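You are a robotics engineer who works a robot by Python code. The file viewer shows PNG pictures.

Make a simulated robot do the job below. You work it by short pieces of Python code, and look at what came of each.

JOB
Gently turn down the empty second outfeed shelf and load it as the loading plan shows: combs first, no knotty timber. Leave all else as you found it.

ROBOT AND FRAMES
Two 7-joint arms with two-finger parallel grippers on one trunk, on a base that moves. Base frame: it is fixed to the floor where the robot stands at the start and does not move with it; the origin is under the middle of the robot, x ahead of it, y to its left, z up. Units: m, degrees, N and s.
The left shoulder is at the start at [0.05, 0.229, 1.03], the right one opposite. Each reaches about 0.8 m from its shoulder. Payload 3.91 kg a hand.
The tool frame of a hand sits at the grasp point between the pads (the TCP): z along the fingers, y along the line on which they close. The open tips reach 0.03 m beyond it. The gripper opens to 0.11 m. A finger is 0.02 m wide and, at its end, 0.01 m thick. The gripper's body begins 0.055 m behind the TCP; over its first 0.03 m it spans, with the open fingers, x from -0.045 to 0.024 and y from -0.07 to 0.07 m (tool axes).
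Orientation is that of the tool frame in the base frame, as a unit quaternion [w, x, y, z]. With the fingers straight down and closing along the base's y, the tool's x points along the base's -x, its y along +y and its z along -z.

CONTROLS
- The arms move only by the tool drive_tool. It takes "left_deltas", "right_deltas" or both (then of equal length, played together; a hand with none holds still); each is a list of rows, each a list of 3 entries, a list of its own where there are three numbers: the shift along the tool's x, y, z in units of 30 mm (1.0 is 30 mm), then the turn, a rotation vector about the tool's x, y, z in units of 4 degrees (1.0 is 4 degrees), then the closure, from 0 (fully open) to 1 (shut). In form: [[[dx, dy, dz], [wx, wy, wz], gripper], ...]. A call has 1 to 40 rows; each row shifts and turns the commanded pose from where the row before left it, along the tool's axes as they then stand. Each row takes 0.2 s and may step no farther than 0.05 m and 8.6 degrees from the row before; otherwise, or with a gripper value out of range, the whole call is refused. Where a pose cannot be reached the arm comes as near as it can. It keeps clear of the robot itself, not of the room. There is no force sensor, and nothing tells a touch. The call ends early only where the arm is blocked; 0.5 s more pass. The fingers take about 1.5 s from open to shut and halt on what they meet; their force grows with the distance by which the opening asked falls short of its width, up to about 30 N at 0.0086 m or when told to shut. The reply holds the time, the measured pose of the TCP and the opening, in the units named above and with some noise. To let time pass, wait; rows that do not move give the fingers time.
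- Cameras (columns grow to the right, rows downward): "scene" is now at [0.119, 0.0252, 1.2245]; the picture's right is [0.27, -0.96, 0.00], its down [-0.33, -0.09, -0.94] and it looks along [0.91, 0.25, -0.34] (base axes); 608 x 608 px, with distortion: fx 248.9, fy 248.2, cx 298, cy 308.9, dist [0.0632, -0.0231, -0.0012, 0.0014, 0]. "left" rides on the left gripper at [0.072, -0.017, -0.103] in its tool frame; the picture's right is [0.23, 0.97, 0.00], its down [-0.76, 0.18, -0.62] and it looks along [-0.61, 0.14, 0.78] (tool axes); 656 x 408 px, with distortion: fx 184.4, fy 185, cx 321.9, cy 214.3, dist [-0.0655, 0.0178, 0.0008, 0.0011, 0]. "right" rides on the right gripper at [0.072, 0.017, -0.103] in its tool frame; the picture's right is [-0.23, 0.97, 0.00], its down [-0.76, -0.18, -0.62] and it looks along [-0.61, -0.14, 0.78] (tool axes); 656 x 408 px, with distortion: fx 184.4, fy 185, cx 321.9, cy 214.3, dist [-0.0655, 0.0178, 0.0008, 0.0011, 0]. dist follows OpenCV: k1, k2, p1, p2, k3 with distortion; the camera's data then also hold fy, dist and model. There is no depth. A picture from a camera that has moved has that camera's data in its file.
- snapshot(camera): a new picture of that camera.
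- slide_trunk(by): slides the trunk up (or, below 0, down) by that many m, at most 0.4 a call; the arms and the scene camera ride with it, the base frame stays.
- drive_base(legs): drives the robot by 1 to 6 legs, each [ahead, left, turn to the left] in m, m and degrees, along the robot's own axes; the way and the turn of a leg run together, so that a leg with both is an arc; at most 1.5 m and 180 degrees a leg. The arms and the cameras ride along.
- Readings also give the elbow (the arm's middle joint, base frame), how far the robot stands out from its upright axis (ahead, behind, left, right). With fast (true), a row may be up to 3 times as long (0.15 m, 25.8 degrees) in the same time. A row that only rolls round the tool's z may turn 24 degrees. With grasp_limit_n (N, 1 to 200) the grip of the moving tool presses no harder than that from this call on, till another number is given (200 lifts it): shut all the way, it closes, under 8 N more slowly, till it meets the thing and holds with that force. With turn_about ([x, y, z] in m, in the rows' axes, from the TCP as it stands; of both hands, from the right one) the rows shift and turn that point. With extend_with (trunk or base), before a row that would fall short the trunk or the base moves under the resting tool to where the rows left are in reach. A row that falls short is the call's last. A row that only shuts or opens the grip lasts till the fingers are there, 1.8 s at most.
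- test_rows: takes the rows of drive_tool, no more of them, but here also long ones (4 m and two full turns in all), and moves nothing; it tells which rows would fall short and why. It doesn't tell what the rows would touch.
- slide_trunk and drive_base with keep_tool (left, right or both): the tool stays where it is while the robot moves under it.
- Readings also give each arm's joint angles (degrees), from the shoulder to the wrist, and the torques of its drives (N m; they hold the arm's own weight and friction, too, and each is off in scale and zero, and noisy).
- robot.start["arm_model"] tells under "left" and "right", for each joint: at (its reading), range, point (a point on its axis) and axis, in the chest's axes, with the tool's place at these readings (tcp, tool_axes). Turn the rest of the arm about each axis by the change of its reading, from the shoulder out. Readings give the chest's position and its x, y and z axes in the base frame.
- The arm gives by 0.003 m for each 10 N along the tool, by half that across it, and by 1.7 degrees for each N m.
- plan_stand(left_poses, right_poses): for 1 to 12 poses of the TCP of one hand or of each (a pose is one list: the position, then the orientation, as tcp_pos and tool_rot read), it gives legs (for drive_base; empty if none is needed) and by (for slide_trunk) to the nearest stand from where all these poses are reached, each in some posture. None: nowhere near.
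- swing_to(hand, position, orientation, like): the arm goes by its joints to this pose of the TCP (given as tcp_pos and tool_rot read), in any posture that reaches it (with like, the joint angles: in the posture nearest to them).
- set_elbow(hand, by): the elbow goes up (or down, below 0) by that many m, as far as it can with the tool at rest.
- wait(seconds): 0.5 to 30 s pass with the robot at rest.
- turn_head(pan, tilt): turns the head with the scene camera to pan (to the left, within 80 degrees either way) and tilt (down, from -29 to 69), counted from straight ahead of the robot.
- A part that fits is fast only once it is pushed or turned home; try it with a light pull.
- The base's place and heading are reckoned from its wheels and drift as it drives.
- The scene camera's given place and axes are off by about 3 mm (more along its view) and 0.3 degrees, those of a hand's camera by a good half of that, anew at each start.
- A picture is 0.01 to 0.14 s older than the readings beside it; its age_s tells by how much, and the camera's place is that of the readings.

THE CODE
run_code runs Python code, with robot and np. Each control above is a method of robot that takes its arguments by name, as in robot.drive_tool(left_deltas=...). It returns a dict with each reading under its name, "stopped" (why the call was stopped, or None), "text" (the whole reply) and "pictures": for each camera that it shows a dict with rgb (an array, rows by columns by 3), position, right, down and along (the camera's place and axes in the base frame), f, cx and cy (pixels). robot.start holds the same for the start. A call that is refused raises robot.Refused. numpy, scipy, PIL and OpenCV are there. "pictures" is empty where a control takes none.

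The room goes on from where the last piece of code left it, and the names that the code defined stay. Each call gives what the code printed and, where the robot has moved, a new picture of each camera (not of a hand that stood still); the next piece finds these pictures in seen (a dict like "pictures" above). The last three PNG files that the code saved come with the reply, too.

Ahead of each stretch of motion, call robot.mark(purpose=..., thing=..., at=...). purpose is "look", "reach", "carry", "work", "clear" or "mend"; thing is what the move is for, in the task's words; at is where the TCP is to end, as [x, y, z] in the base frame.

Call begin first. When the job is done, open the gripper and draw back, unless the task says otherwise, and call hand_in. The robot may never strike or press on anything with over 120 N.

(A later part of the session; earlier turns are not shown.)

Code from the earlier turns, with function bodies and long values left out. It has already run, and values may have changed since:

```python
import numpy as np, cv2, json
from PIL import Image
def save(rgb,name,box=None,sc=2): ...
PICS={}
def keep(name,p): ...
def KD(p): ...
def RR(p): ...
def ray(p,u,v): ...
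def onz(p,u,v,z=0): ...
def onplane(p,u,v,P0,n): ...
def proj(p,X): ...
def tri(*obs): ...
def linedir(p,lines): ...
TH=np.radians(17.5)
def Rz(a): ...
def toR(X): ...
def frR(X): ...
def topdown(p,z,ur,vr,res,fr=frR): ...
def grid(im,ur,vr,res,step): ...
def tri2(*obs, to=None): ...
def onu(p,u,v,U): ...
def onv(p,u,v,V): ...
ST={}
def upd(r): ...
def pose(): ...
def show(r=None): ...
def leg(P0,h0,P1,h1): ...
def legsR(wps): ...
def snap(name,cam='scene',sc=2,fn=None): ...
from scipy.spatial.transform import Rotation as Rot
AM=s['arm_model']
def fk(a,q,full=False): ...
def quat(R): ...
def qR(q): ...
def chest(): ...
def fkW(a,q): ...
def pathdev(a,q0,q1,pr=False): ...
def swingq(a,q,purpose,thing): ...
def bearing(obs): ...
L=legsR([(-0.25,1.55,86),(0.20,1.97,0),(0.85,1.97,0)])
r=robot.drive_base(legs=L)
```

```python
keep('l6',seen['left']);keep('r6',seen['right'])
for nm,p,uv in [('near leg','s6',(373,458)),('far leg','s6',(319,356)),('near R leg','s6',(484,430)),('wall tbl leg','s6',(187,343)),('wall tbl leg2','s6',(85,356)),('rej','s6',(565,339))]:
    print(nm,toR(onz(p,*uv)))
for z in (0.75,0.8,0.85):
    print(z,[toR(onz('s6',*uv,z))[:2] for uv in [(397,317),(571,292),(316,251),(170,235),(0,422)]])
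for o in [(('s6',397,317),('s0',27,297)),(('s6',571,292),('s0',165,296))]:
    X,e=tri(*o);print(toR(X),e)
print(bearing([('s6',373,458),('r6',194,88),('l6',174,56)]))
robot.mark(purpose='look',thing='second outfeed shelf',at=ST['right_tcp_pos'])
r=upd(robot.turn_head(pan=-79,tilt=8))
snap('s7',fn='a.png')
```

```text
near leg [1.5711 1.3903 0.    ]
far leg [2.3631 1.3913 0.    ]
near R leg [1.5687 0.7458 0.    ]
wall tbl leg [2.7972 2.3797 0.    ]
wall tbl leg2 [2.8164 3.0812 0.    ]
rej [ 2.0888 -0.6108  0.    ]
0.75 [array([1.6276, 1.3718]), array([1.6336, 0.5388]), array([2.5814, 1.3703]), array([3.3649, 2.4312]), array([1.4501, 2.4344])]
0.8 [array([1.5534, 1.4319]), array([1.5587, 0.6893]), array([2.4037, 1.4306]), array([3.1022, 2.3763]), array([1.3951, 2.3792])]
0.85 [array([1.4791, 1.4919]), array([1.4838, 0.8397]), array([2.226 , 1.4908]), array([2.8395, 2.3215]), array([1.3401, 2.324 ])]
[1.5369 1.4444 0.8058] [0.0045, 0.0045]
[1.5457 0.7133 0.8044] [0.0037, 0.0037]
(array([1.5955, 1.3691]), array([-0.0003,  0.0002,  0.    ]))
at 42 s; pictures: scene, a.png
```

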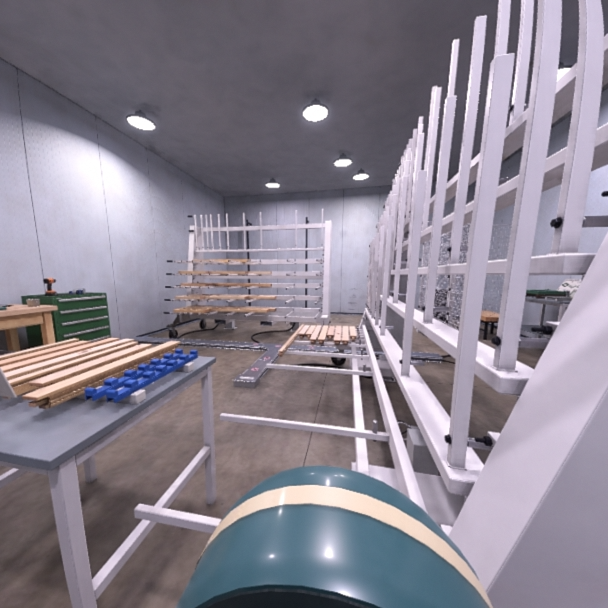

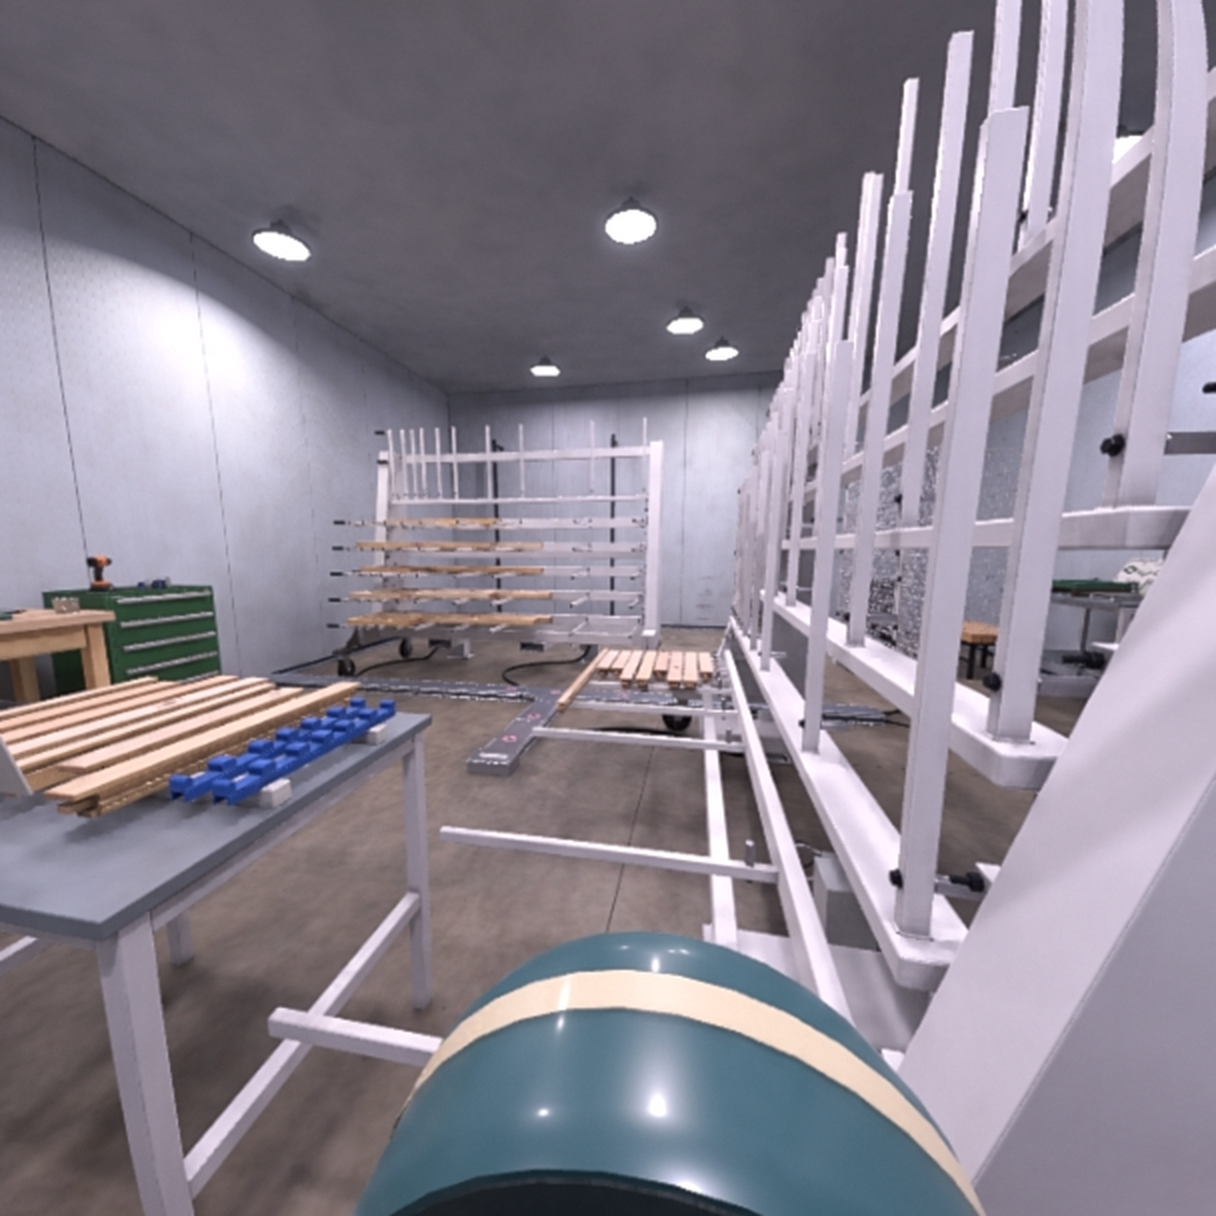

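```python
def zoom(p,box,sc,fn,pts=None,step=10):
    if isinstance(p,str): p=PICS[p]
    im=Image.fromarray(p['rgb'].astype(np.uint8)).crop(box); im=np.array(im.resize((int(im.width*sc),int(im.height*sc)),Image.BICUBIC))
    for x in range(int(np.ceil(box[0]/step))*step,box[2],step):
        X=int((x-box[0]+.5)*sc);cv2.line(im,(X,0),(X,8),(255,255,0),1)
        if x%(2*step)==0: cv2.putText(im,str(x),(X-12,20),0,0.4,(255,0,0),1)
    for y in range(int(np.ceil(box[1]/step))*step,box[3],step):
        Y=int((y-box[1]+.5)*sc);cv2.line(im,(0,Y),(8,Y),(255,255,0),1)
        if y%(2*step)==0: cv2.putText(im,str(y),(10,Y+4),0,0.4,(255,0,0),1)
    if pts is not None:
        for poly in pts:
            uv=proj(p,poly); q=[(int((a-box[0]+.5)*sc),int((b-box[1]+.5)*sc)) if a>-5e3 else None for a,b in uv]
            if len(q)==1:
                if q[0]: cv2.circle(im,q[0],3,(0,255,0),1)
            for a,b in zip(q[:-1],q[1:]):
                if a and b: cv2.line(im,a,b,(0,255,0),1,cv2.LINE_AA)
    Image.fromarray(im).save(fn)
zoom('s7',(400,330,560,540),6,'a.png')
zoom('s4',(410,100,530,360),5,'b.png')
zoom('s7',(440,0,560,130),7,'c.png')
```

```text
at 42 s; pictures: a.png, b.png, c.png
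```

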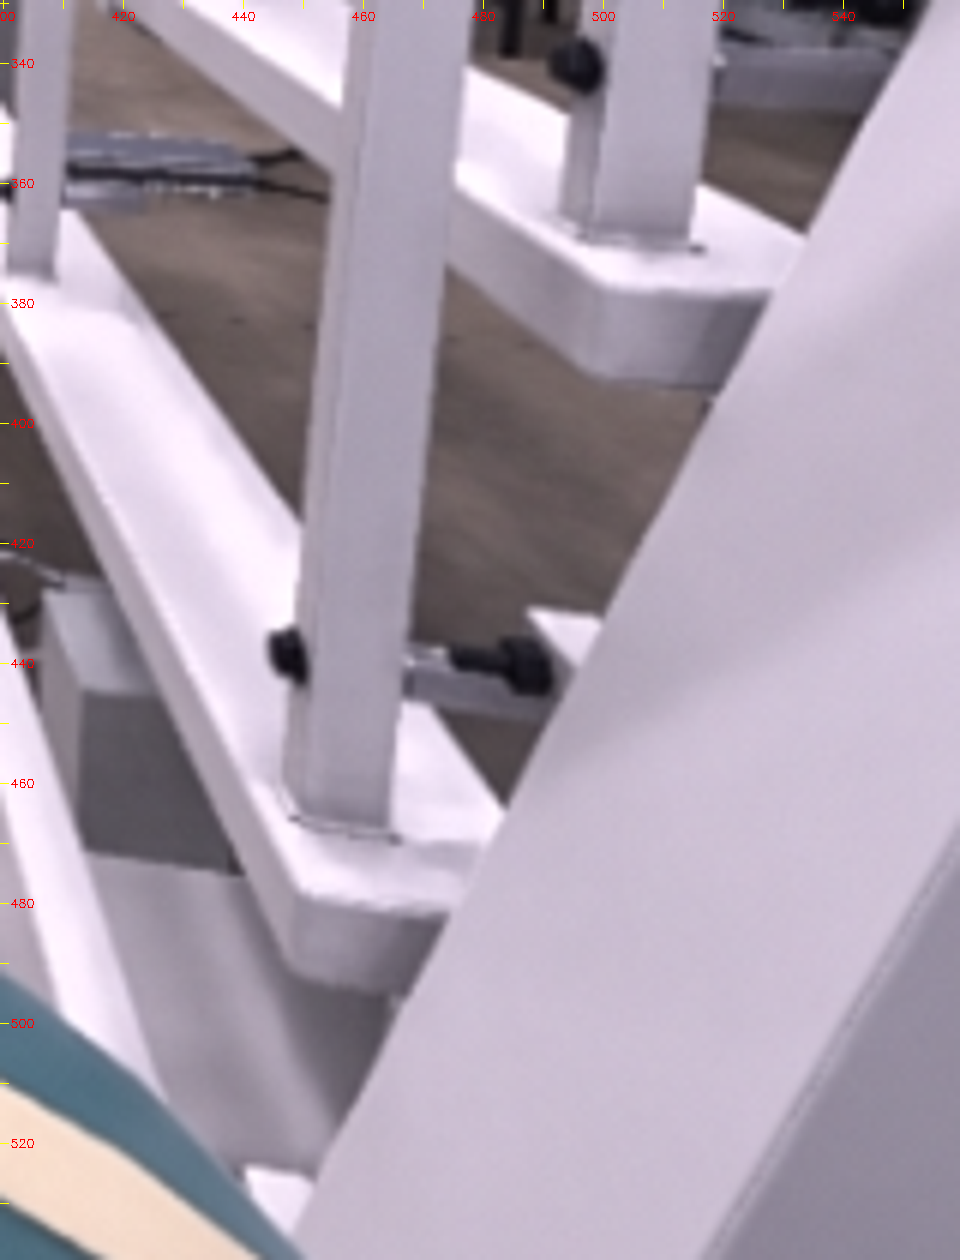

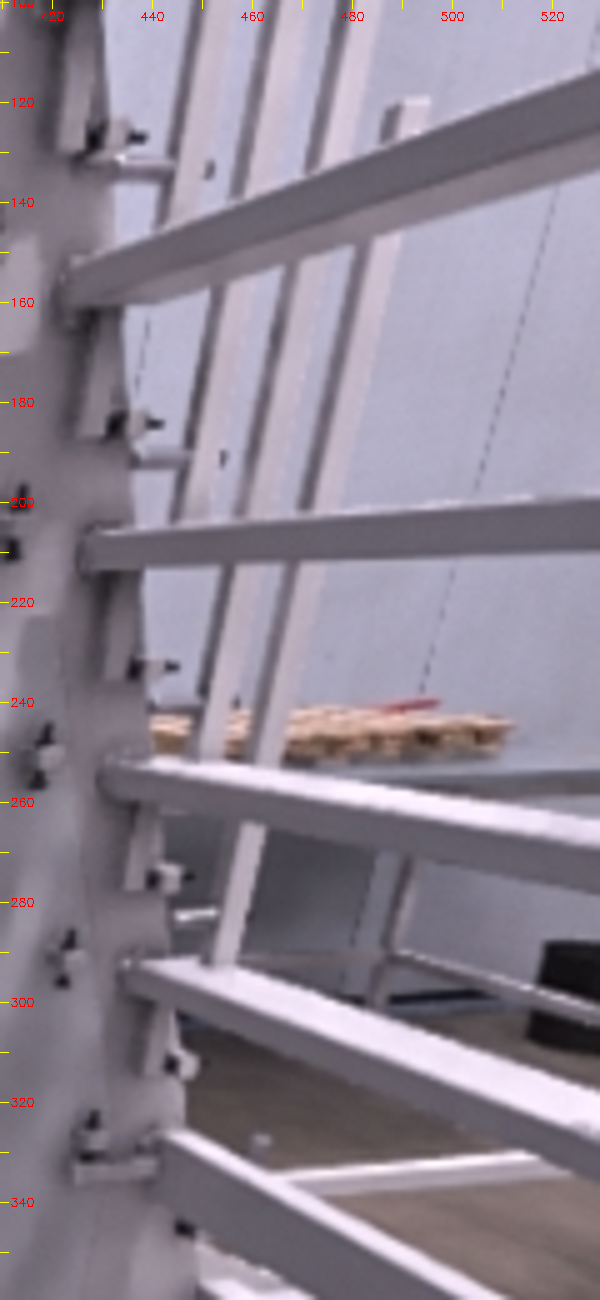

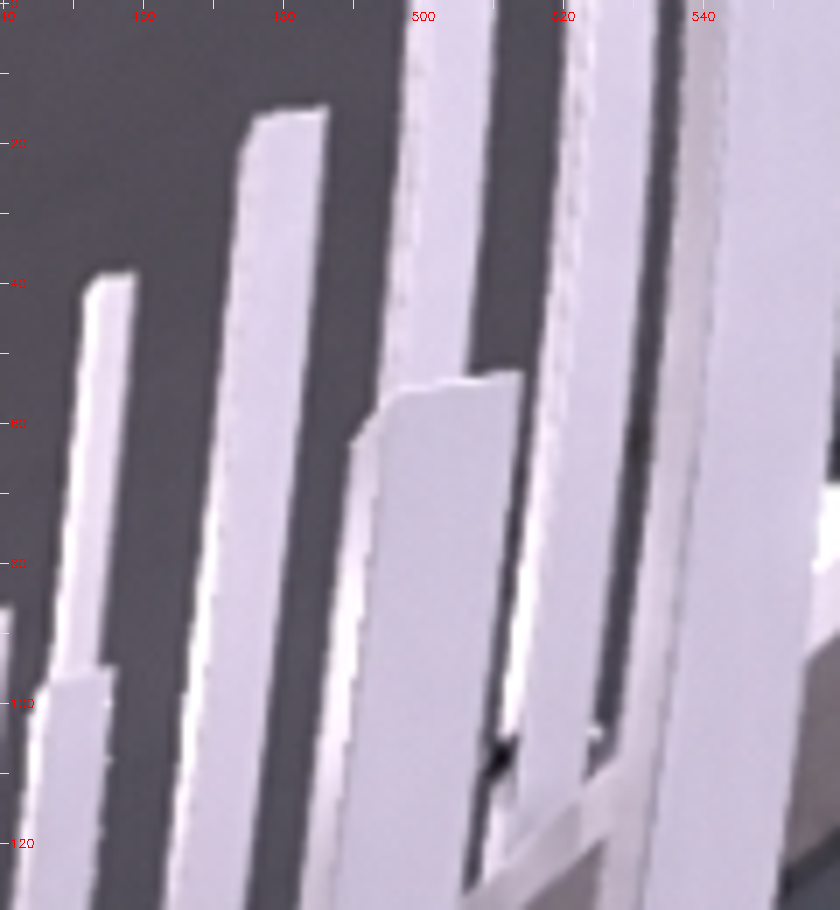

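```python
def T(nm,*o):
    X,e=tri(*o);print(nm,toR(X),e);return toR(X)
T('arm2 base',('s7',456.5,466),('s4',454,292))
T('arm2 top',('s7',503,54.5),('s4',491,120))
T('arm3 base',('s7',507,369),('s4',452,251))
T('nut2',('s7',447,438),('s4',459,283))
for nm,uv in [('p1',(439,330)),('p2',(435.5,295)),('p3',(432.5,255)),('p4',(428,209.5)),('p5',(423.5,157))]: print(nm,onv('s4',*uv,1.355))
T('arm1 tip',('s6',432.5,384),('s7',137,510),('r6',13,189))
T('arm1b tip',('s6',543.5,362),('s7',221,416),('r6',114,220))
for V in(1.24,1.26,1.28):
    print(V,[onv('s7',*uv,V)[[0,2]] for uv in [(450.5,466),(464.5,467.5),(494,56),(514,53),(450,478),(448,492)]])
zoom('s7',(120,400,420,540),4,'a.png')
zoom('s6',(400,340,608,560),5,'b.png')
```

```text
arm2 base [0.6395 1.3122 0.8373] [0.0038, 0.0038]
arm2 top [0.628  1.315  1.6076] [0.0083, 0.0083]
arm3 base [0.5706 1.3127 1.0584] [0.0013, 0.0013]
nut2 [0.655  1.3055 0.8902] [0.0074, 0.0074]
p1 [0.6319 1.355  0.5892]
p2 [0.563  1.355  0.8113]
p3 [0.4975 1.355  1.035 ]
p4 [0.4248 1.355  1.2564]
p5 [0.3546 1.355  1.4748]
arm1 tip [1.4103 1.307  0.5579] [0.0467, 0.0418, 0.0884]
arm1b tip [1.3736 1.153  0.6639] [0.0931, 0.1176, 0.2103]
1.24 [array([0.6253, 0.7845]), array([0.5959, 0.7861]), array([0.6186, 1.6505]), array([0.585 , 1.6511]), array([0.6246, 0.7532]), array([0.6267, 0.7156])]
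1.26 [array([0.6333, 0.7994]), array([0.6049, 0.8009]), array([0.6268, 1.6373]), array([0.5944, 1.6379]), array([0.6326, 0.7691]), array([0.6347, 0.7327])]
1.28 [array([0.6414, 0.8142]), array([0.6139, 0.8157]), array([0.6351, 1.6241]), array([0.6037, 1.6247]), array([0.6407, 0.785 ]), array([0.6427, 0.7498])]
at 42 s; pictures: a.png, b.png
```

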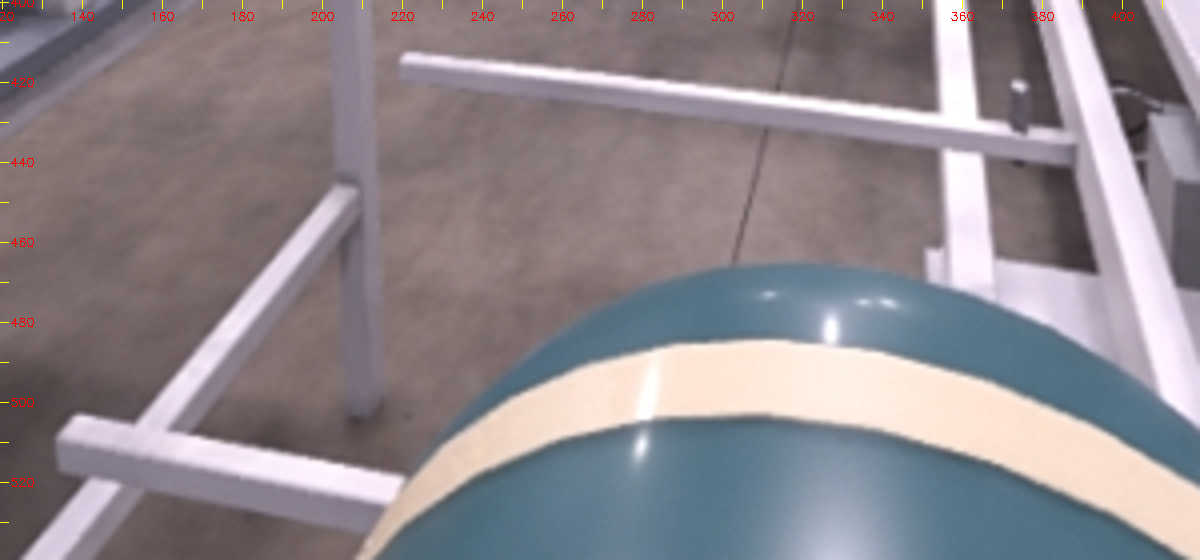

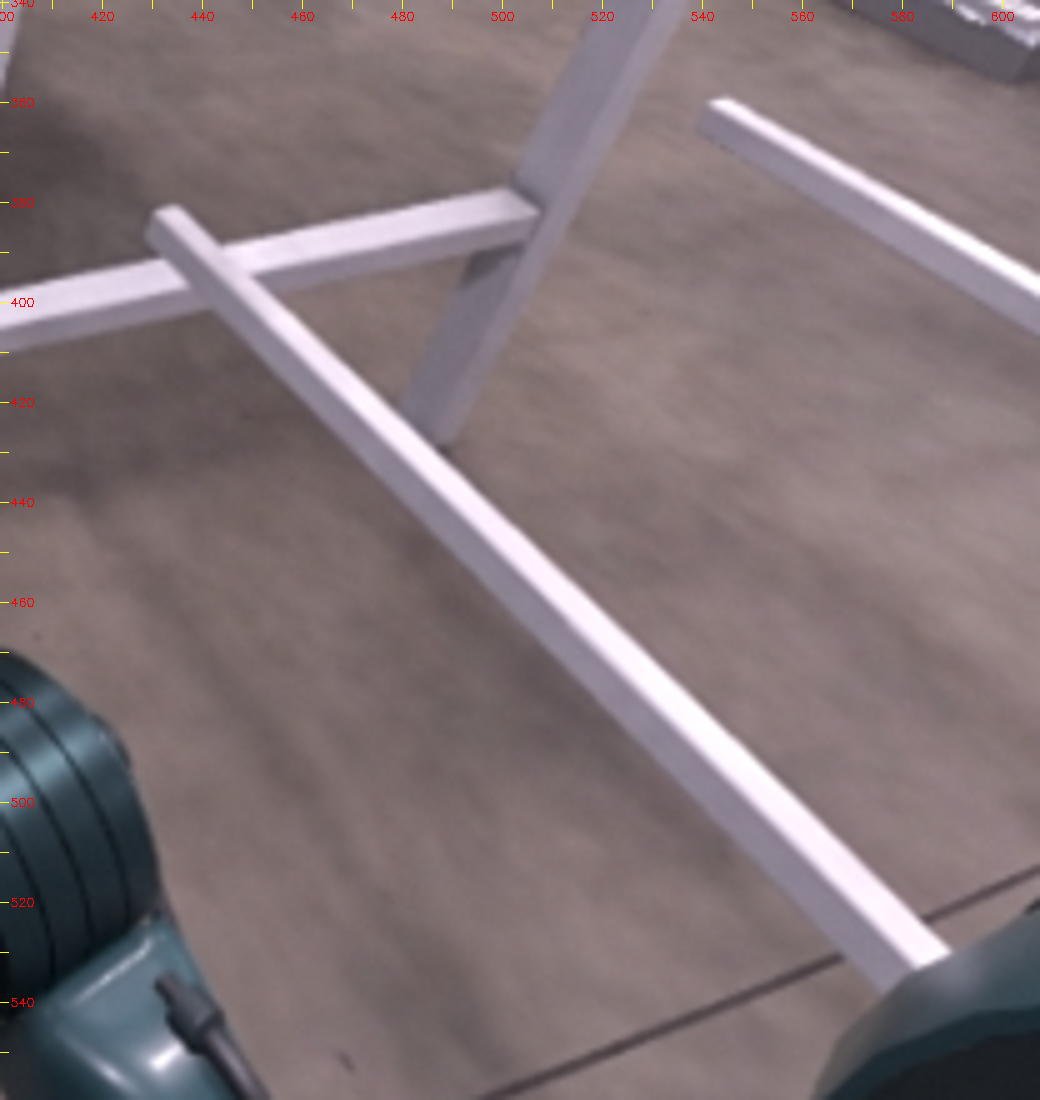

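```python
T('arm1 tip',('s6',430.5,382.5),('s7',133.5,507.5))
for V in(1.31,1.32,1.33):
    print(V,'up',[onv('s7',*uv,V)[[0,2]] for uv in [(450.5,466),(464.5,467.5),(494,56),(514,53)]])
    print('   low top edge',[onv('s7',*uv,V)[[0,2]] for uv in [(133.5,507.5),(217,525)]],[onv('s6',*uv,V)[[0,2]] for uv in [(430.5,382.5),(582,533)]],'bot',onv('s7',133.5,516.5,V)[[0,2]])
for V in(1.335,1.345,1.355):print(V,'beam end',[onv('s7',*uv,V)[[0,2]] for uv in [(450,478),(448,492),(474,481.5),(466,495)]])
for Z in (0.55,0.56,0.57): print(Z,[toR(onz('s7',*uv,Z)) for uv in [(221,414),(388,434),(267,365),(364,372)]])
# beam edges along v, seen from the back at the start
for nm,uv in [('b2 top front',(300,387)),('b2 top back',(300,410)),('b2 bot back',(300,422)),('b1 top front',(300,445)),('b1 top back',(300,453)),('b1 bot back',(300,477))]:
    o,d=ray('s0',*uv);o=toR(o);d=toR(d);print(nm,[ (round(U,3),round(o[2]+d[2]*(U-o[0])/d[0],3)) for U in (0.55,0.57,0.6,0.63,0.66,0.69)])
zoom('s0',(200,300,400,510),5,'a.png')
zoom('s1',(170,190,290,380),6,'b.png')
zoom('s2',(170,230,290,380),7,'c.png')
```

```text
arm1 tip [1.493  1.2824 0.5386] [0.0029, 0.0029]
1.31 up [array([0.6534, 0.8365]), array([0.6274, 0.8379]), array([0.6474, 1.6044]), array([0.6177, 1.6049])]
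   low top edge [array([1.4639, 0.5756]), array([1.2047, 0.5724])] [array([1.4686, 0.5645]), array([1.037 , 0.5645])] bot [1.4666 0.546 ]
1.32 up [array([0.6574, 0.844 ]), array([0.6319, 0.8453]), array([0.6516, 1.5978]), array([0.6224, 1.5983])]
   low top edge [array([1.4532, 0.5877]), array([1.1986, 0.5846])] [array([1.46 , 0.575]), array([1.0355, 0.575 ])] bot [1.4558 0.5588]
1.33 up [array([0.6614, 0.8514]), array([0.6364, 0.8527]), array([0.6557, 1.5912]), array([0.6271, 1.5917])]
   low top edge [array([1.4424, 0.5999]), array([1.1926, 0.5969])] [array([1.4515, 0.5855]), array([1.034 , 0.5855])] bot [1.445  0.5715]
1.335 beam end [array([0.6628, 0.8286]), array([0.6647, 0.7968]), array([0.6201, 0.8293]), array([0.6321, 0.7969])]
1.345 beam end [array([0.6669, 0.8366]), array([0.6686, 0.8053]), array([0.625 , 0.8372]), array([0.6367, 0.8054])]
1.355 beam end [array([0.6709, 0.8445]), array([0.6726, 0.8139]), array([0.6298, 0.8452]), array([0.6413, 0.814 ])]
0.55 [array([1.4784, 0.785 , 0.55  ]), array([0.6892, 0.7834, 0.55  ]), array([1.4666, 0.1006, 0.55  ]), array([0.7466, 0.0928, 0.55  ])]
0.56 [array([1.4697, 0.8005, 0.56  ]), array([0.6918, 0.7989, 0.56  ]), array([1.4581, 0.1259, 0.56  ]), array([0.7485, 0.1183, 0.56  ])]
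0.57 [array([1.4609, 0.816 , 0.57  ]), array([0.6945, 0.8144, 0.57  ]), array([1.4495, 0.1512, 0.57  ]), array([0.7503, 0.1437, 0.57  ])]
b2 top front [(0.55, np.float64(0.899)), (0.57, np.float64(0.884)), (0.6, np.float64(0.862)), (0.63, np.float64(0.839)), (0.66, np.float64(0.816)), (0.69, np.float64(0.793))]
b2 top back [(0.55, np.float64(0.841)), (0.57, np.float64(0.824)), (0.6, np.float64(0.797)), (0.63, np.float64(0.77)), (0.66, np.float64(0.743)), (0.69, np.float64(0.716))]
b2 bot back [(0.55, np.float64(0.81)), (0.57, np.float64(0.79)), (0.6, np.float64(0.761)), (0.63, np.float64(0.732)), (0.66, np.float64(0.703)), (0.69, np.float64(0.674))]
b1 top front [(0.55, np.float64(0.745)), (0.57, np.float64(0.723)), (0.6, np.float64(0.69)), (0.63, np.float64(0.656)), (0.66, np.float64(0.623)), (0.69, np.float64(0.589))]
b1 top back [(0.55, np.float64(0.722)), (0.57, np.float64(0.699)), (0.6, np.float64(0.663)), (0.63, np.float64(0.628)), (0.66, np.float64(0.593)), (0.69, np.float64(0.558))]
b1 bot back [(0.55, np.float64(0.648)), (0.57, np.float64(0.622)), (0.6, np.float64(0.581)), (0.63, np.float64(0.541)), (0.66, np.float64(0.501)), (0.69, np.float64(0.46))]
at 42 s; pictures: a.png, b.png, c.png
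```

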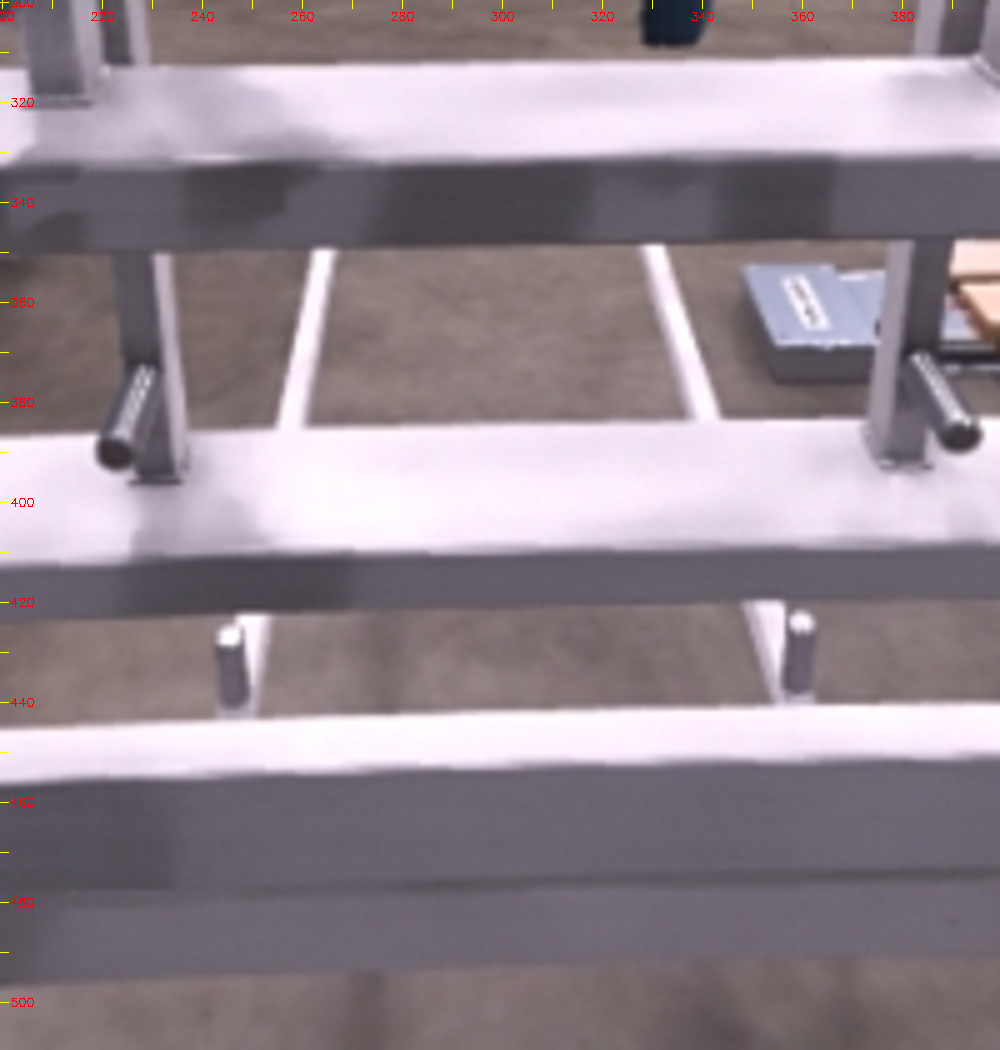

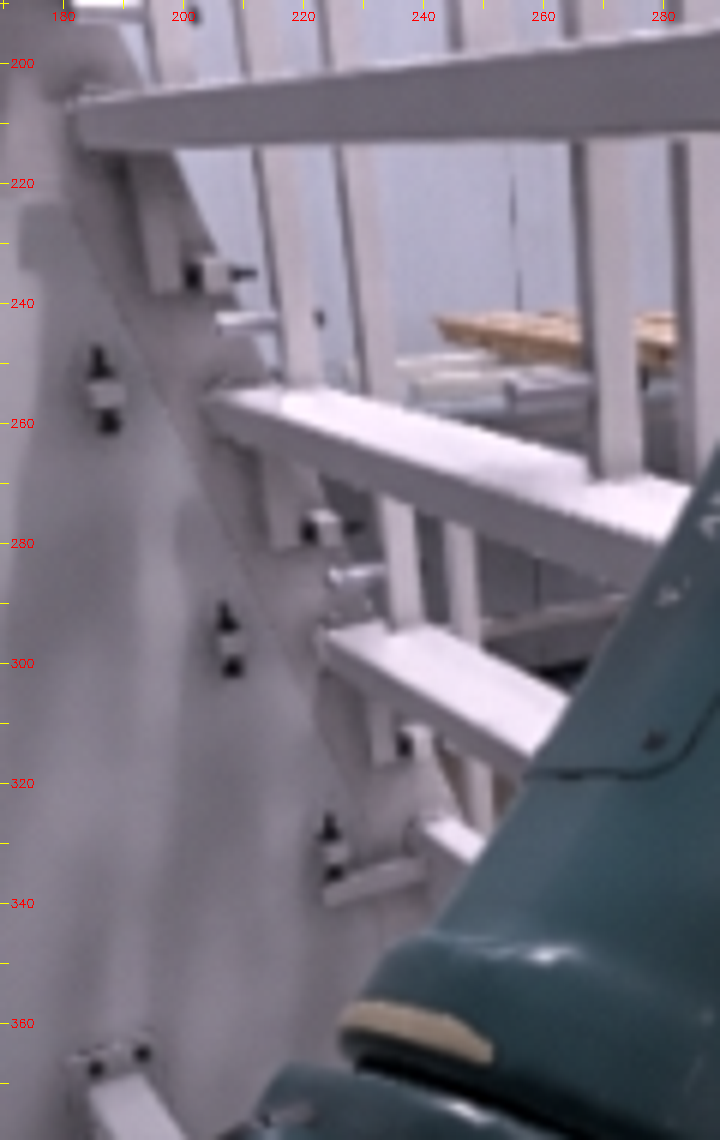

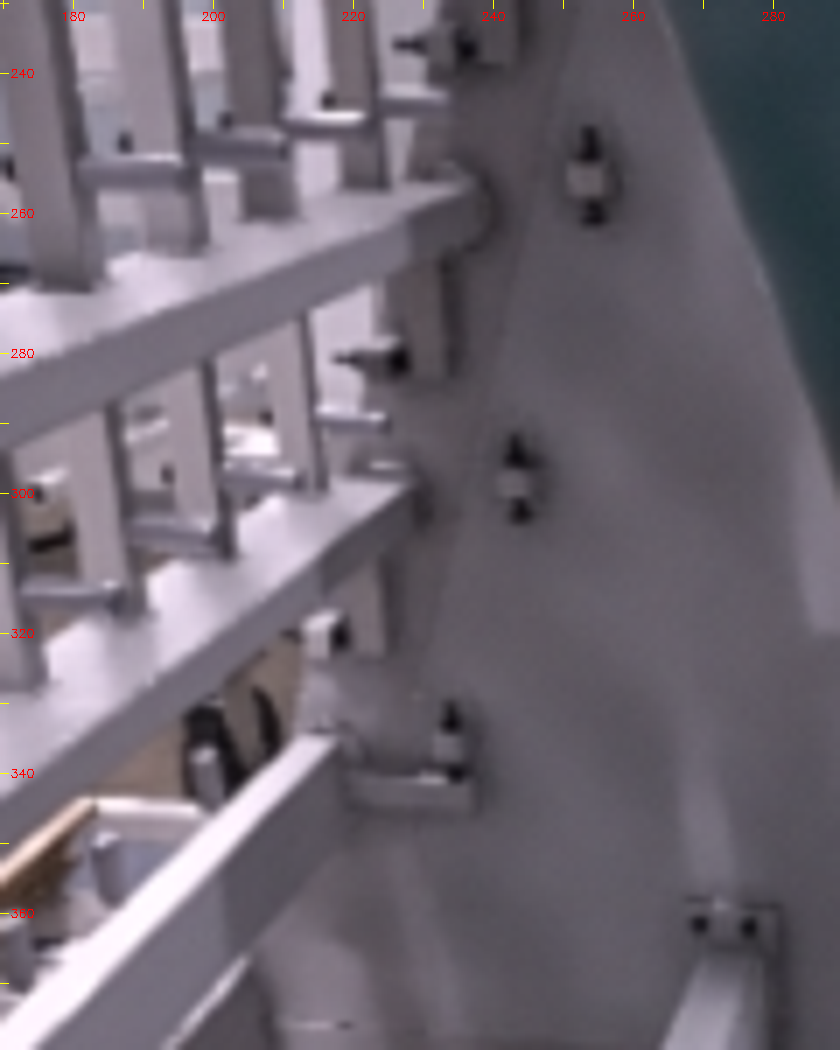

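```python
RNG={a:np.array(AM[a]['range']) for a in AM}
def ik(a,P,R,q0,w=0.003,iters=60,center=0.0):
    q=np.array(q0,float);lo,hi=RNG[a][:,0]+2,RNG[a][:,1]-2;mid=(lo+hi)/2
    for it in range(iters):
        p,r,pts,axs=fk(a,q,True)
        e=np.r_[P-p,0.25*Rot.from_matrix(R@r.T).as_rotvec()]
        J=np.vstack([np.cross(axs,p-pts).T,0.25*axs.T])
        x=(q-mid)/(hi-lo)*2; Wi=np.diag(1/(1+4*x**8))
        Jp=Wi@J.T@np.linalg.inv(J@Wi@J.T+1e-5*np.eye(6))
        dq=Jp@e+(np.eye(7)-Jp@J)@(-center*x**5)
        n=np.abs(dq).max()
        if n>0.3:dq*=0.3/n
        q=np.clip(q+np.degrees(dq),lo,hi)
        if np.linalg.norm(e)<2e-4 and it>3*(center>0): break
    p,r=fk(a,q);return q,np.linalg.norm(P-p)+0.25*np.linalg.norm(Rot.from_matrix(R@r.T).as_rotvec())
def toChest(Pr,Rr,stand):
    u,v,h,cz=stand;Rb=Rz(np.radians(h));return Rb.T@(np.array(Pr)-[u,v,cz]),Rb.T@Rr
def margin(a,q): return np.minimum(q-RNG[a][:,0],RNG[a][:,1]-q).min()
PIV=np.array([0.600,0,0.81]);OFF=0.037;VA=1.293
def shelfpose(ang,r,tilt,cam=1,back=0):
    t=np.radians(ang);er=np.array([np.sin(t),0,np.cos(t)]);et=np.array([np.cos(t),0,-np.sin(t)])
    k=np.radians(tilt);z=np.array([0,-1.,0])*np.cos(k)+er*np.sin(k);x=cam*(er*np.cos(k)+np.array([0,1.,0])*np.sin(k));y=np.cross(z,x)
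    P=PIV+er*r+et*OFF+[0,VA,0]-z*back
    return P,np.stack([x,y,z],1)
rng=np.random.default_rng(0)
def track(a,poses,stand,seeds):
    out=[]
    for q0 in seeds:
        q=np.array(q0,float);Q=[];ok=True
        for i,(P,R) in enumerate(poses):
            q,e=ik(a,*toChest(P,R,stand),q,center=0.15)
            if e>2e-3: ok=False;break
            Q.append(q)
        if ok:
            Q=np.array(Q);out.append((min(margin(a,x) for x in Q),np.abs(np.diff(Q,axis=0)).max(),Q))
    return sorted(out,key=lambda o:-o[0]+0.3*o[1])
seeds=[[130,60,-60,70,0,-40,0],[100,80,0,70,0,0,90],[100,80,0,70,0,0,-90],[150,40,30,70,60,40,0],[150,40,-30,70,90,40,0],[60,100,60,70,0,-40,0],[120,50,60,60,-60,-40,-90]]
import time;t0=time.time()
for stand in [(0.82,1.944,0,1.03),(0.82,1.944,0,1.13),(0.95,1.92,-20,1.1),(1.0,1.92,-45,1.1)]:
  for r_,tilt in[(0.68,15)]:
    poses=[shelfpose(a_,r_,tilt) for a_ in range(0,91,10)]
    o=track('right',poses,stand,seeds)
    print(stand,r_,tilt,[(round(x[0]),round(x[1])) for x in o])
    if o: print(np.round(o[0][2][[0,3,6,9]]))
print(time.time()-t0)
```

```text
(0.82, 1.944, 0, 1.03) 0.68 15 [(3, 47)]
[[ 27. 120.  94.  68.   6. -85. 149.]
 [-11.  91.  87. 107.   4. -93. 165.]
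 [ 37.  30.  27. 110. -42. -66. 139.]
 [ 23.   5.  42.  77. -90. -34. 166.]]
(0.82, 1.944, 0, 1.13) 0.68 15 [(9, 32), (7, 45), (6, 45)]
[[161.  48.  -1.  91. -28. -87. 108.]
 [ 85.  27.  41. 123. -29. -73. 101.]
 [ 47.  -4.  56. 110. -45. -29. 114.]
 [ 56.   0. 111.  54. -57.  35.  80.]]
(0.95, 1.92, -20, 1.1) 0.68 15 [(9, 29), (7, 29)]
[[ 161.   33.   20.   81.  142.   84.  -76.]
 [ 109.   -5.   46.  125.  143.   71. -102.]
 [  32.   -3.   26.  123.  138.   51.  -55.]
 [  10.    2.   14.   78.   88.   41.    2.]]
(1.0, 1.92, -45, 1.1) 0.68 15 [(10, 29), (10, 30)]
[[146.  15.  54.  83. 139.  76. -78.]
 [ 88. -12.  34. 118. 151.  75. -74.]
 [ 35.  -2.  -4. 110. 135.  57. -36.]
 [ 24.   3. -22.  62.  96.  48.   8.]]
2.2677760124206543
at 42 s; pictures: none, as the robot has not moved
```

```python
print('plate inner front edge',[onv('s7',*uv,1.35)[[0,2]] for uv in [(607,235),(520,396),(450,535)]])
print('plate outer front edge',[onv('s7',*uv,1.49)[[0,2]] for uv in [(607,398),(520,530),(487,590)]])
seeds2=[[146,15,54,83,139,76,-78],[130,20,20,70,-40,-60,100],[110,50,-30,70,0,-30,160],[110,50,-30,70,0,-30,-160],[120,30,-30,70,30,-30,0],[120,30,-30,70,-130,30,0]]
res=[]
for h in(-30,-50,-70):
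 for u in(0.95,1.05,1.15):
  for cz in(1.03,1.12):
   for cam,tilt in((1,15),(-1,10)):
    stand=(u,1.92,h,cz)
    poses=[shelfpose(a_,0.68,tilt,cam) for a_ in range(0,91,10)]
    o=track('right',poses,stand,seeds2)
    for x in o[:2]: res.append((x[0]-0.3*x[1],stand,cam,x))
res.sort(key=lambda r:-r[0])
for sc_,st,cam,x in res[:8]:
    print(st,cam,round(x[0]),round(x[1]));print(np.round(x[2][[0,3,6,9]]))
```

```text
plate inner front edge [array([0.4808, 1.3013]), array([0.5684, 1.0232]), array([0.6613, 0.7149])]
plate outer front edge [array([0.5622, 1.0906]), array([0.6338, 0.8887]), array([0.664, 0.779])]
(1.15, 1.92, -70, 1.12) -1 30 24
[[109.  57.  -4.  56.  40. -69. -25.]
 [ 77.  48. -20. 108.  21. -76.   1.]
 [ 59.  30. -55. 109. -21. -76.   6.]
 [ 42.  10. -76.  58. -55. -63.  24.]]
(1.15, 1.92, -70, 1.12) -1 30 24
[[113.  64. -23.  56.  53. -63. -18.]
 [ 88.  59. -39. 108.  26. -71.  13.]
 [ 70.  35. -69. 109. -16. -80.  17.]
 [ 48.  11. -88.  58. -46. -67.  28.]]
(0.95, 1.92, -50, 1.03) -1 22 19
[[ 148.   65.  -58.   69.   37.  -78.    2.]
 [ 124.   52.  -71.   96.   23.  -88.   19.]
 [ 101.   29.  -92.   91.    5.  -93.   26.]
 [  66.    6. -101.   50.  -16.  -79.   25.]]
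(0.95, 1.92, -50, 1.03) -1 22 19
[[ 147.   65.  -57.   69.   37.  -78.    2.]
 [ 124.   52.  -71.   96.   23.  -88.   19.]
 [ 101.   29.  -92.   91.    4.  -93.   26.]
 [  66.    6. -101.   50.  -16.  -79.   25.]]
(1.05, 1.92, -50, 1.12) -1 22 23
[[111.  66.   4.  77.  26. -86. -22.]
 [ 74.  61. -15. 118.  16. -91.   3.]
 [ 55.  40. -50. 112. -25. -89.   6.]
 [ 40.  17. -69.  60. -50. -73.  22.]]
(1.05, 1.92, -50, 1.12) -1 22 23
[[111.  75.  -8.  77.  36. -82. -15.]
 [ 81.  69. -27. 118.  20. -88.  11.]
 [ 63.  43. -60. 112. -20. -91.  13.]
 [ 43.  18. -76.  60. -45. -76.  24.]]
(1.05, 1.92, -70, 1.03) -1 21 20
[[125.  42. -14.  49.  26. -70. -16.]
 [ 99.  30. -34.  89.  13. -81.   0.]
 [ 80.  14. -64.  90. -12. -82.   7.]
 [ 58.  -2. -87.  52. -36. -68.  17.]]
(1.05, 1.92, -70, 1.03) -1 21 20
[[128.  48. -30.  49.  38. -66. -10.]
 [107.  37. -49.  89.  21. -78.  10.]
 [ 90.  17. -76.  90.  -4. -83.  17.]
 [ 62.  -2. -95.  52. -28. -70.  21.]]
at 42 s; pictures: none, as the robot has not moved
```

```python
from scipy.spatial.transform import Slerp
from scipy.ndimage import gaussian_filter1d
GR={'left':0.0,'right':0.0}
def cur(a):
    return toR(ST[a+'_tcp_pos']),Rz(TH).T@qR(ST[a+'_tool_rot'])
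def gw(w): return float(np.clip(1-w/0.11,0,1))
def dense(keys,rnd=0.03):
    # keys: (P,R,g); returns dense path with rounded corners
    Ps=np.array([k[0] for k in keys],float);Rs=Rot.from_matrix([k[1] for k in keys]);gs=np.array([k[2] for k in keys],float)
    d=np.maximum(np.linalg.norm(np.diff(Ps,axis=0),axis=1),0.3*(Rs[:-1].inv()*Rs[1:]).magnitude())+1e-6
    sk=np.r_[0,np.cumsum(d)];n=max(int(sk[-1]/0.001),20);ss=np.linspace(0,sk[-1],n)
    P=np.stack([np.interp(ss,sk,Ps[:,i]) for i in range(3)],1);Q=Slerp(sk,Rs)(np.clip(ss,0,sk[-1])).as_quat();g=np.interp(ss,sk,gs)
    for i in range(1,n):
        if Q[i]@Q[i-1]<0:Q[i]*=-1
    if rnd>0 and len(keys)>2:
        sg=rnd/2/(ss[1]-ss[0]);m=min(int(4*sg)+1,n-1)
        def sm(A):
            B=np.vstack([2*A[0]-A[m:0:-1],A,2*A[-1]-A[-2:-m-2:-1]]);C=gaussian_filter1d(B,sg,axis=0,radius=m)[m:-m];C[0]=A[0];C[-1]=A[-1];return C
        P=sm(P);Q=sm(Q)
    return P,Rot.from_quat(Q),g
def timed(keys,v=0.2,w=35,acc=0.35,rnd=0.03,vend=None,n=None):
    P,R,g=dense(keys,rnd)
    ds=np.maximum(np.linalg.norm(np.diff(P,axis=0),axis=1),np.degrees((R[:-1].inv()*R[1:]).magnitude())*v/w)+1e-9
    S=np.r_[0,np.cumsum(ds)];mid=(S[1:]+S[:-1])/2
    vel=np.minimum(v,np.minimum(np.sqrt(2*acc*mid)+0.01,np.sqrt(2*(vend or acc)*(S[-1]-mid))+0.01))
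    t=np.r_[0,np.cumsum(ds/vel)];n=n or max(1,int(np.ceil(t[-1]/0.2)));tt=np.linspace(0,t[-1],n+1)
    idx=np.interp(tt,t,np.arange(len(t)));k=np.arange(len(t))
    Pn=np.stack([np.interp(idx,k,P[:,i]) for i in range(3)],1);Rn=Slerp(k,R)(idx).as_matrix();gn=np.interp(idx,k,g)
    return list(zip(Pn,Rn,gn))
def torows(path):
    rows=[]
    for (P0,R0,_),(P1,R1,g) in zip(path[:-1],path[1:]):
        rows.append([(R0.T@(P1-P0)/0.03).tolist(),(np.degrees(Rot.from_matrix(R0.T@R1).as_rotvec())/4).tolist(),float(np.clip(g,0,1))])
    return rows
CMD={}
def mk(a,keys,start=None,**kw):
    P,R=start if start is not None else cur(a)
    ks=[(P,R,GR[a])]
    for k in keys:
        ks.append((np.array(k[0],float),ks[-1][1] if k[1] is None else k[1],ks[-1][2] if len(k)<3 or k[2] is None else k[2]))
    return timed(ks,**kw)
def run(paths,extra=None,**kw):
    rows={a:torows(p) for a,p in paths.items()}
    for a,e in (extra or {}).items(): rows[a]=rows.get(a,[])+e
    n=max(len(x) for x in rows.values())
    for a in rows: rows[a]+= [[[0,0,0],[0,0,0],rows[a][-1][2]]]*(n-len(rows[a]))
    for i in range(0,n,40):
        r=upd(robot.drive_tool(**{a+'_deltas':x[i:i+40] for a,x in rows.items()},**kw))
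        if r['stopped']: print('STOPPED',r['stopped']);break
    for a in rows: GR[a]=rows[a][-1][2]
    for a,p in paths.items():
        CMD[a]=(p[-1][0],p[-1][1]);P,R=cur(a)
        print(a,'rows',n,'err mm',np.round((P-p[-1][0])*1000,1),'deg',np.round(np.degrees(Rot.from_matrix(R@p[-1][1].T).as_rotvec()),1))
    show();return r
def test(paths):
    kw={}
    n=max(len(p) for p in paths.values())-1
    for a,p in paths.items():
        if len(p)>41: p=[p[i] for i in np.round(np.linspace(0,len(p)-1,41)).astype(int)]
        x=torows(p);kw[a+'_deltas']=x+[[[0,0,0],[0,0,0],x[-1][2]]]*(min(n,40)-len(x))
    r=robot.test_rows(**kw);print(r['text'][:900]);return r
def mark(p,t,at): robot.mark(purpose=p,thing=t,at=[float(x) for x in frR(at)])
RG,TL=0.68,10
Ppre,Rpre=shelfpose(0,RG,TL,-1,back=0.11)
mark('reach','second outfeed shelf',Ppre)
r=robot.drive_base(legs=legsR([(1.03,1.925,-62)]));show(r)
r=upd(robot.turn_head(pan=-38,tilt=5))
snap('s8',fn='a.png')
P0,R0=cur('right')
path=mk('right',[(Ppre+[0.10,0.04,-0.10],Slerp([0,1],Rot.from_matrix([R0,Rpre]))(0.93).as_matrix(),gw(0.052)),(Ppre,Rpre,gw(0.052))],rnd=0.08)
arc=[shelfpose(a_,RG,TL,-1)+(gw(0.052),) for a_ in range(0,91,10)]
test({'right':path+arc})
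```

```text
t 45.5 stopped None | base R [1.0279 1.9314] -61.4 | chest z 1.0291 out [0.397, 0.295, 0.295, 0.295]
  left R [1.345  1.6932 0.6797] w 0.1099 q [-17.8, 2.5, -10.1, 132.0, 0.4, -78.1, 0.4] elb [1.2235 2.0677 0.7294]
  right R [1.0517 1.5334 0.6777] w 0.1098 q [-17.9, 3.0, -10.1, 132.0, 0.7, -77.9, 0.7] elb [0.8027 1.8332 0.7298]
right hand would fall short: row 3, 4, 5, 6, 7, 8, 9, 10, 11, 12, 13, 14, 15, 16, 17, 18, 19, 20, 21, 22, 23, 24, 25, 26, 27, 28, 29, 30 (row 3: joint 4 at its end (1 is at the shoulder); short by 0.003 m and 0.0 degrees; another posture of the arm reaches the last pose; with extend_with the robot looks for a place from which the rows are in reach)
at 47 s; pictures: scene, right, left, a.png
```

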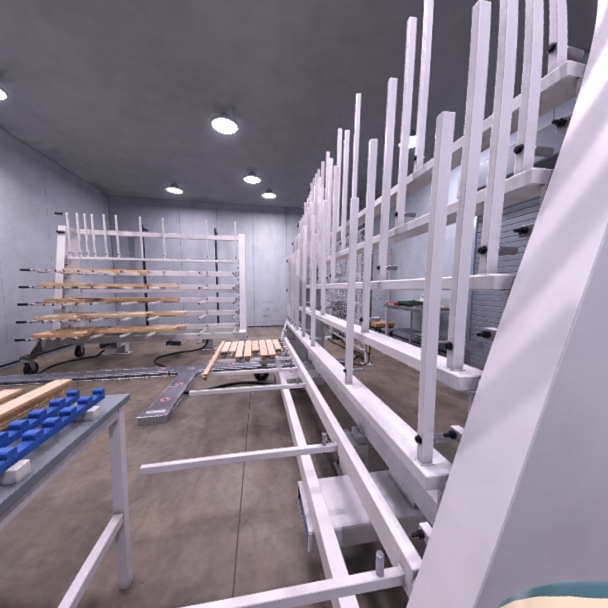

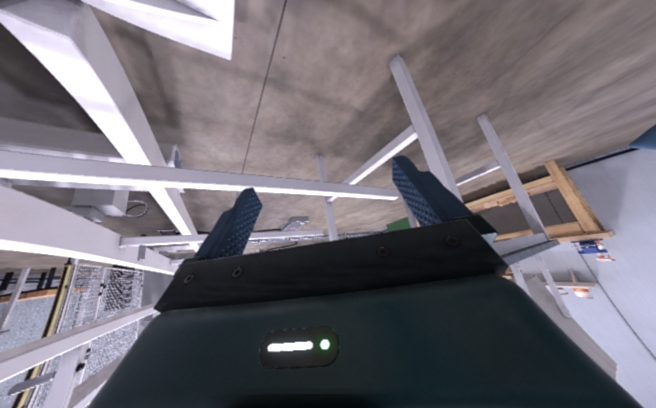

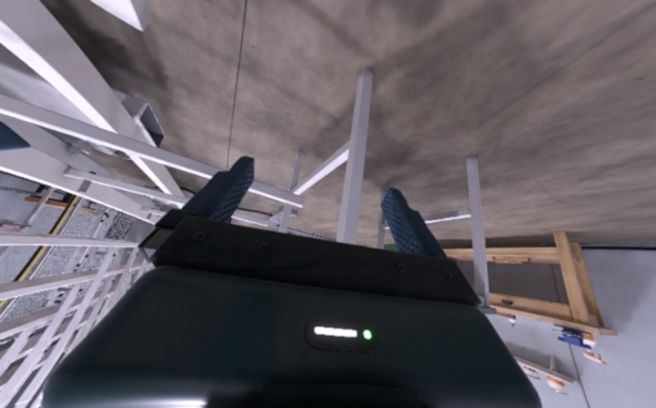

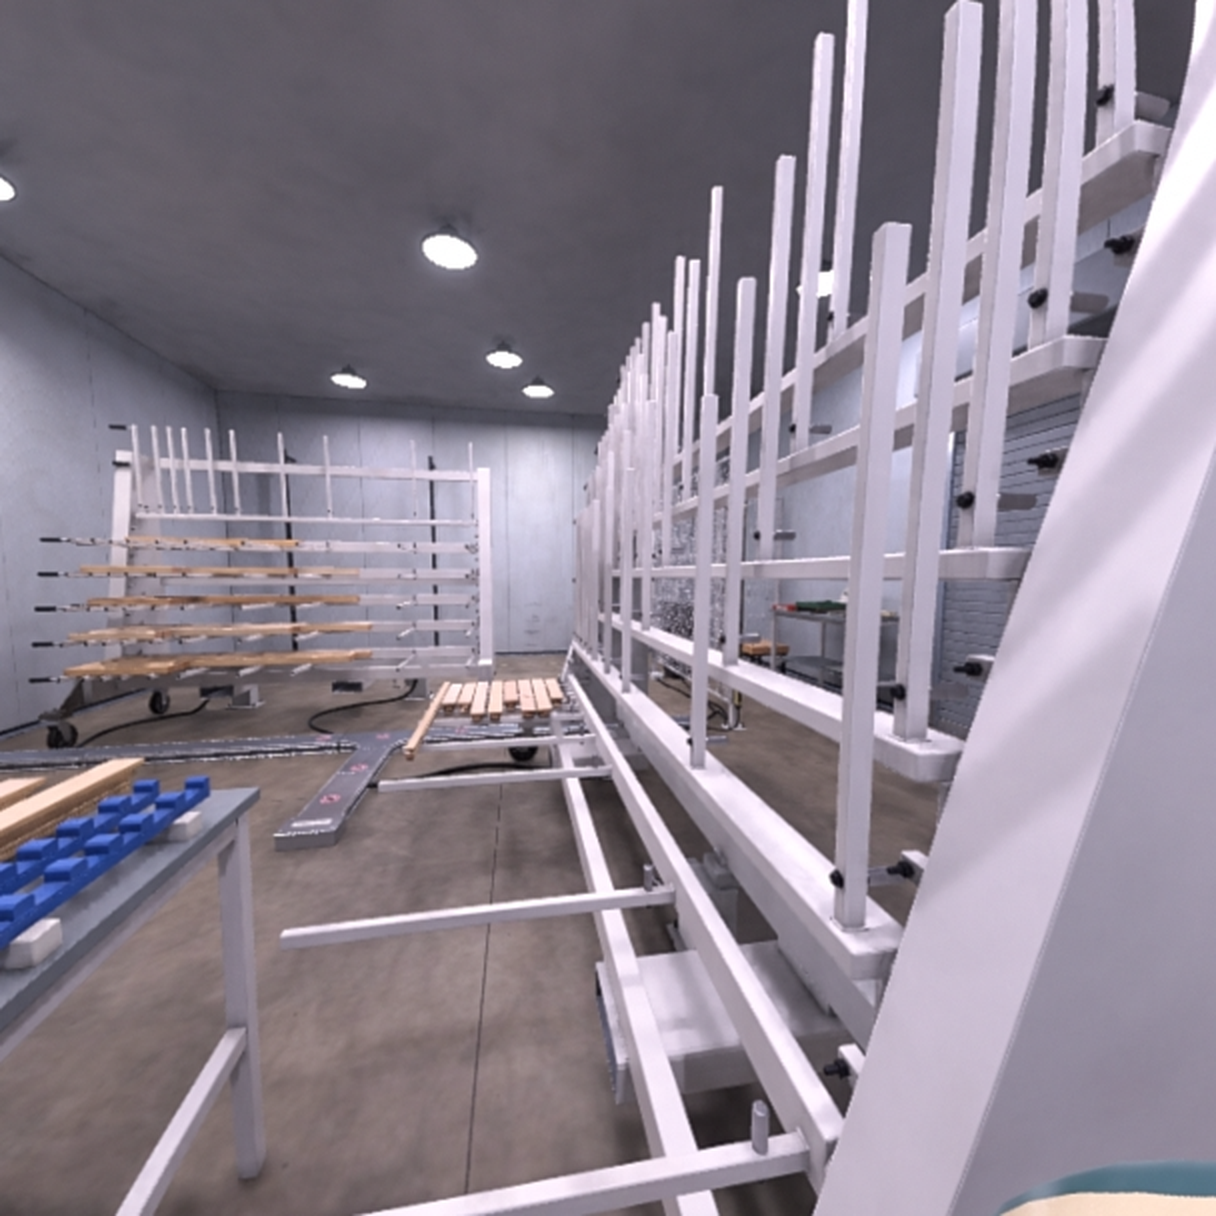

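```python
keep('l8',seen['left']);keep('r8',seen['right'])
zoom('s8',(400,400,480,500),10,'a.png');zoom('s8',(410,90,490,150),10,'b.png')
zoom('s8',(170,530,430,608),4,'c.png')
def stand(): 
    P,h=pose();P=toR(P);return (P[0],P[1],np.degrees(h-TH),ST['chest position'][2])
def fkR(a,q,st=None,full=False):
    u,v,h,cz=st or stand();Rb=Rz(np.radians(h));o=fk(a,q,True)
    if full: return Rb@o[0]+[u,v,cz],Rb@o[1],o[2]@Rb.T+[u,v,cz]
    return Rb@o[0]+[u,v,cz],Rb@o[1]
qpre,e=ik('right',*toChest(Ppre,Rpre,stand()),[130,50,-35,65,35,-75,-5],center=0.1);print(qpre,e)
q0=np.array(ST['right_joint angles'])
for t in np.linspace(0,1,11):
    P,R,pts=fkR('right',q0+(qpre-q0)*t,full=True);print(round(t,1),P,R[:,2],pts[3])
```

```text
[130.983   63.3425 -30.7735  78.2327  39.1689 -88.4745  -1.8254] 4.822083309163349e-06
0.0 [1.053  1.5348 0.6773] [ 0.3812 -0.445  -0.8103] [0.803  1.8392 0.7283]
0.1 [1.0844 1.4672 0.7211] [ 0.4255 -0.5263 -0.7361] [0.8132 1.7538 0.7217]
0.2 [1.1032 1.4006 0.7816] [ 0.4415 -0.6117 -0.6564] [0.8226 1.6708 0.7389]
0.3 [1.1074 1.3386 0.8593] [ 0.4323 -0.7008 -0.5675] [0.8279 1.597  0.7778]
0.4 [1.0945 1.2866 0.953 ] [ 0.4007 -0.7885 -0.4666] [0.8265 1.538  0.8335]
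0.5 [1.0625 1.2504 1.059 ] [ 0.3497 -0.8672 -0.3545] [0.8165 1.4978 0.8997]
0.6 [1.0102 1.2355 1.1704] [ 0.2832 -0.9295 -0.2361] [0.7973 1.4781 0.9687]
0.7 [0.9378 1.2451 1.2777] [ 0.207  -0.9711 -0.1188] [0.7696 1.4783 1.0329]
0.8 [0.848  1.2792 1.3702] [ 0.1287 -0.9916 -0.0096] [0.7354 1.4953 1.0858]
0.9 [0.7454 1.3338 1.4372] [ 0.0571 -0.9945  0.0874] [0.6974 1.5244 1.1221]
1.0 [0.637  1.4013 1.4709] [ 0.     -0.9848  0.1737] [0.6592 1.5598 1.1393]
at 47 s; pictures: a.png, b.png, c.png
```

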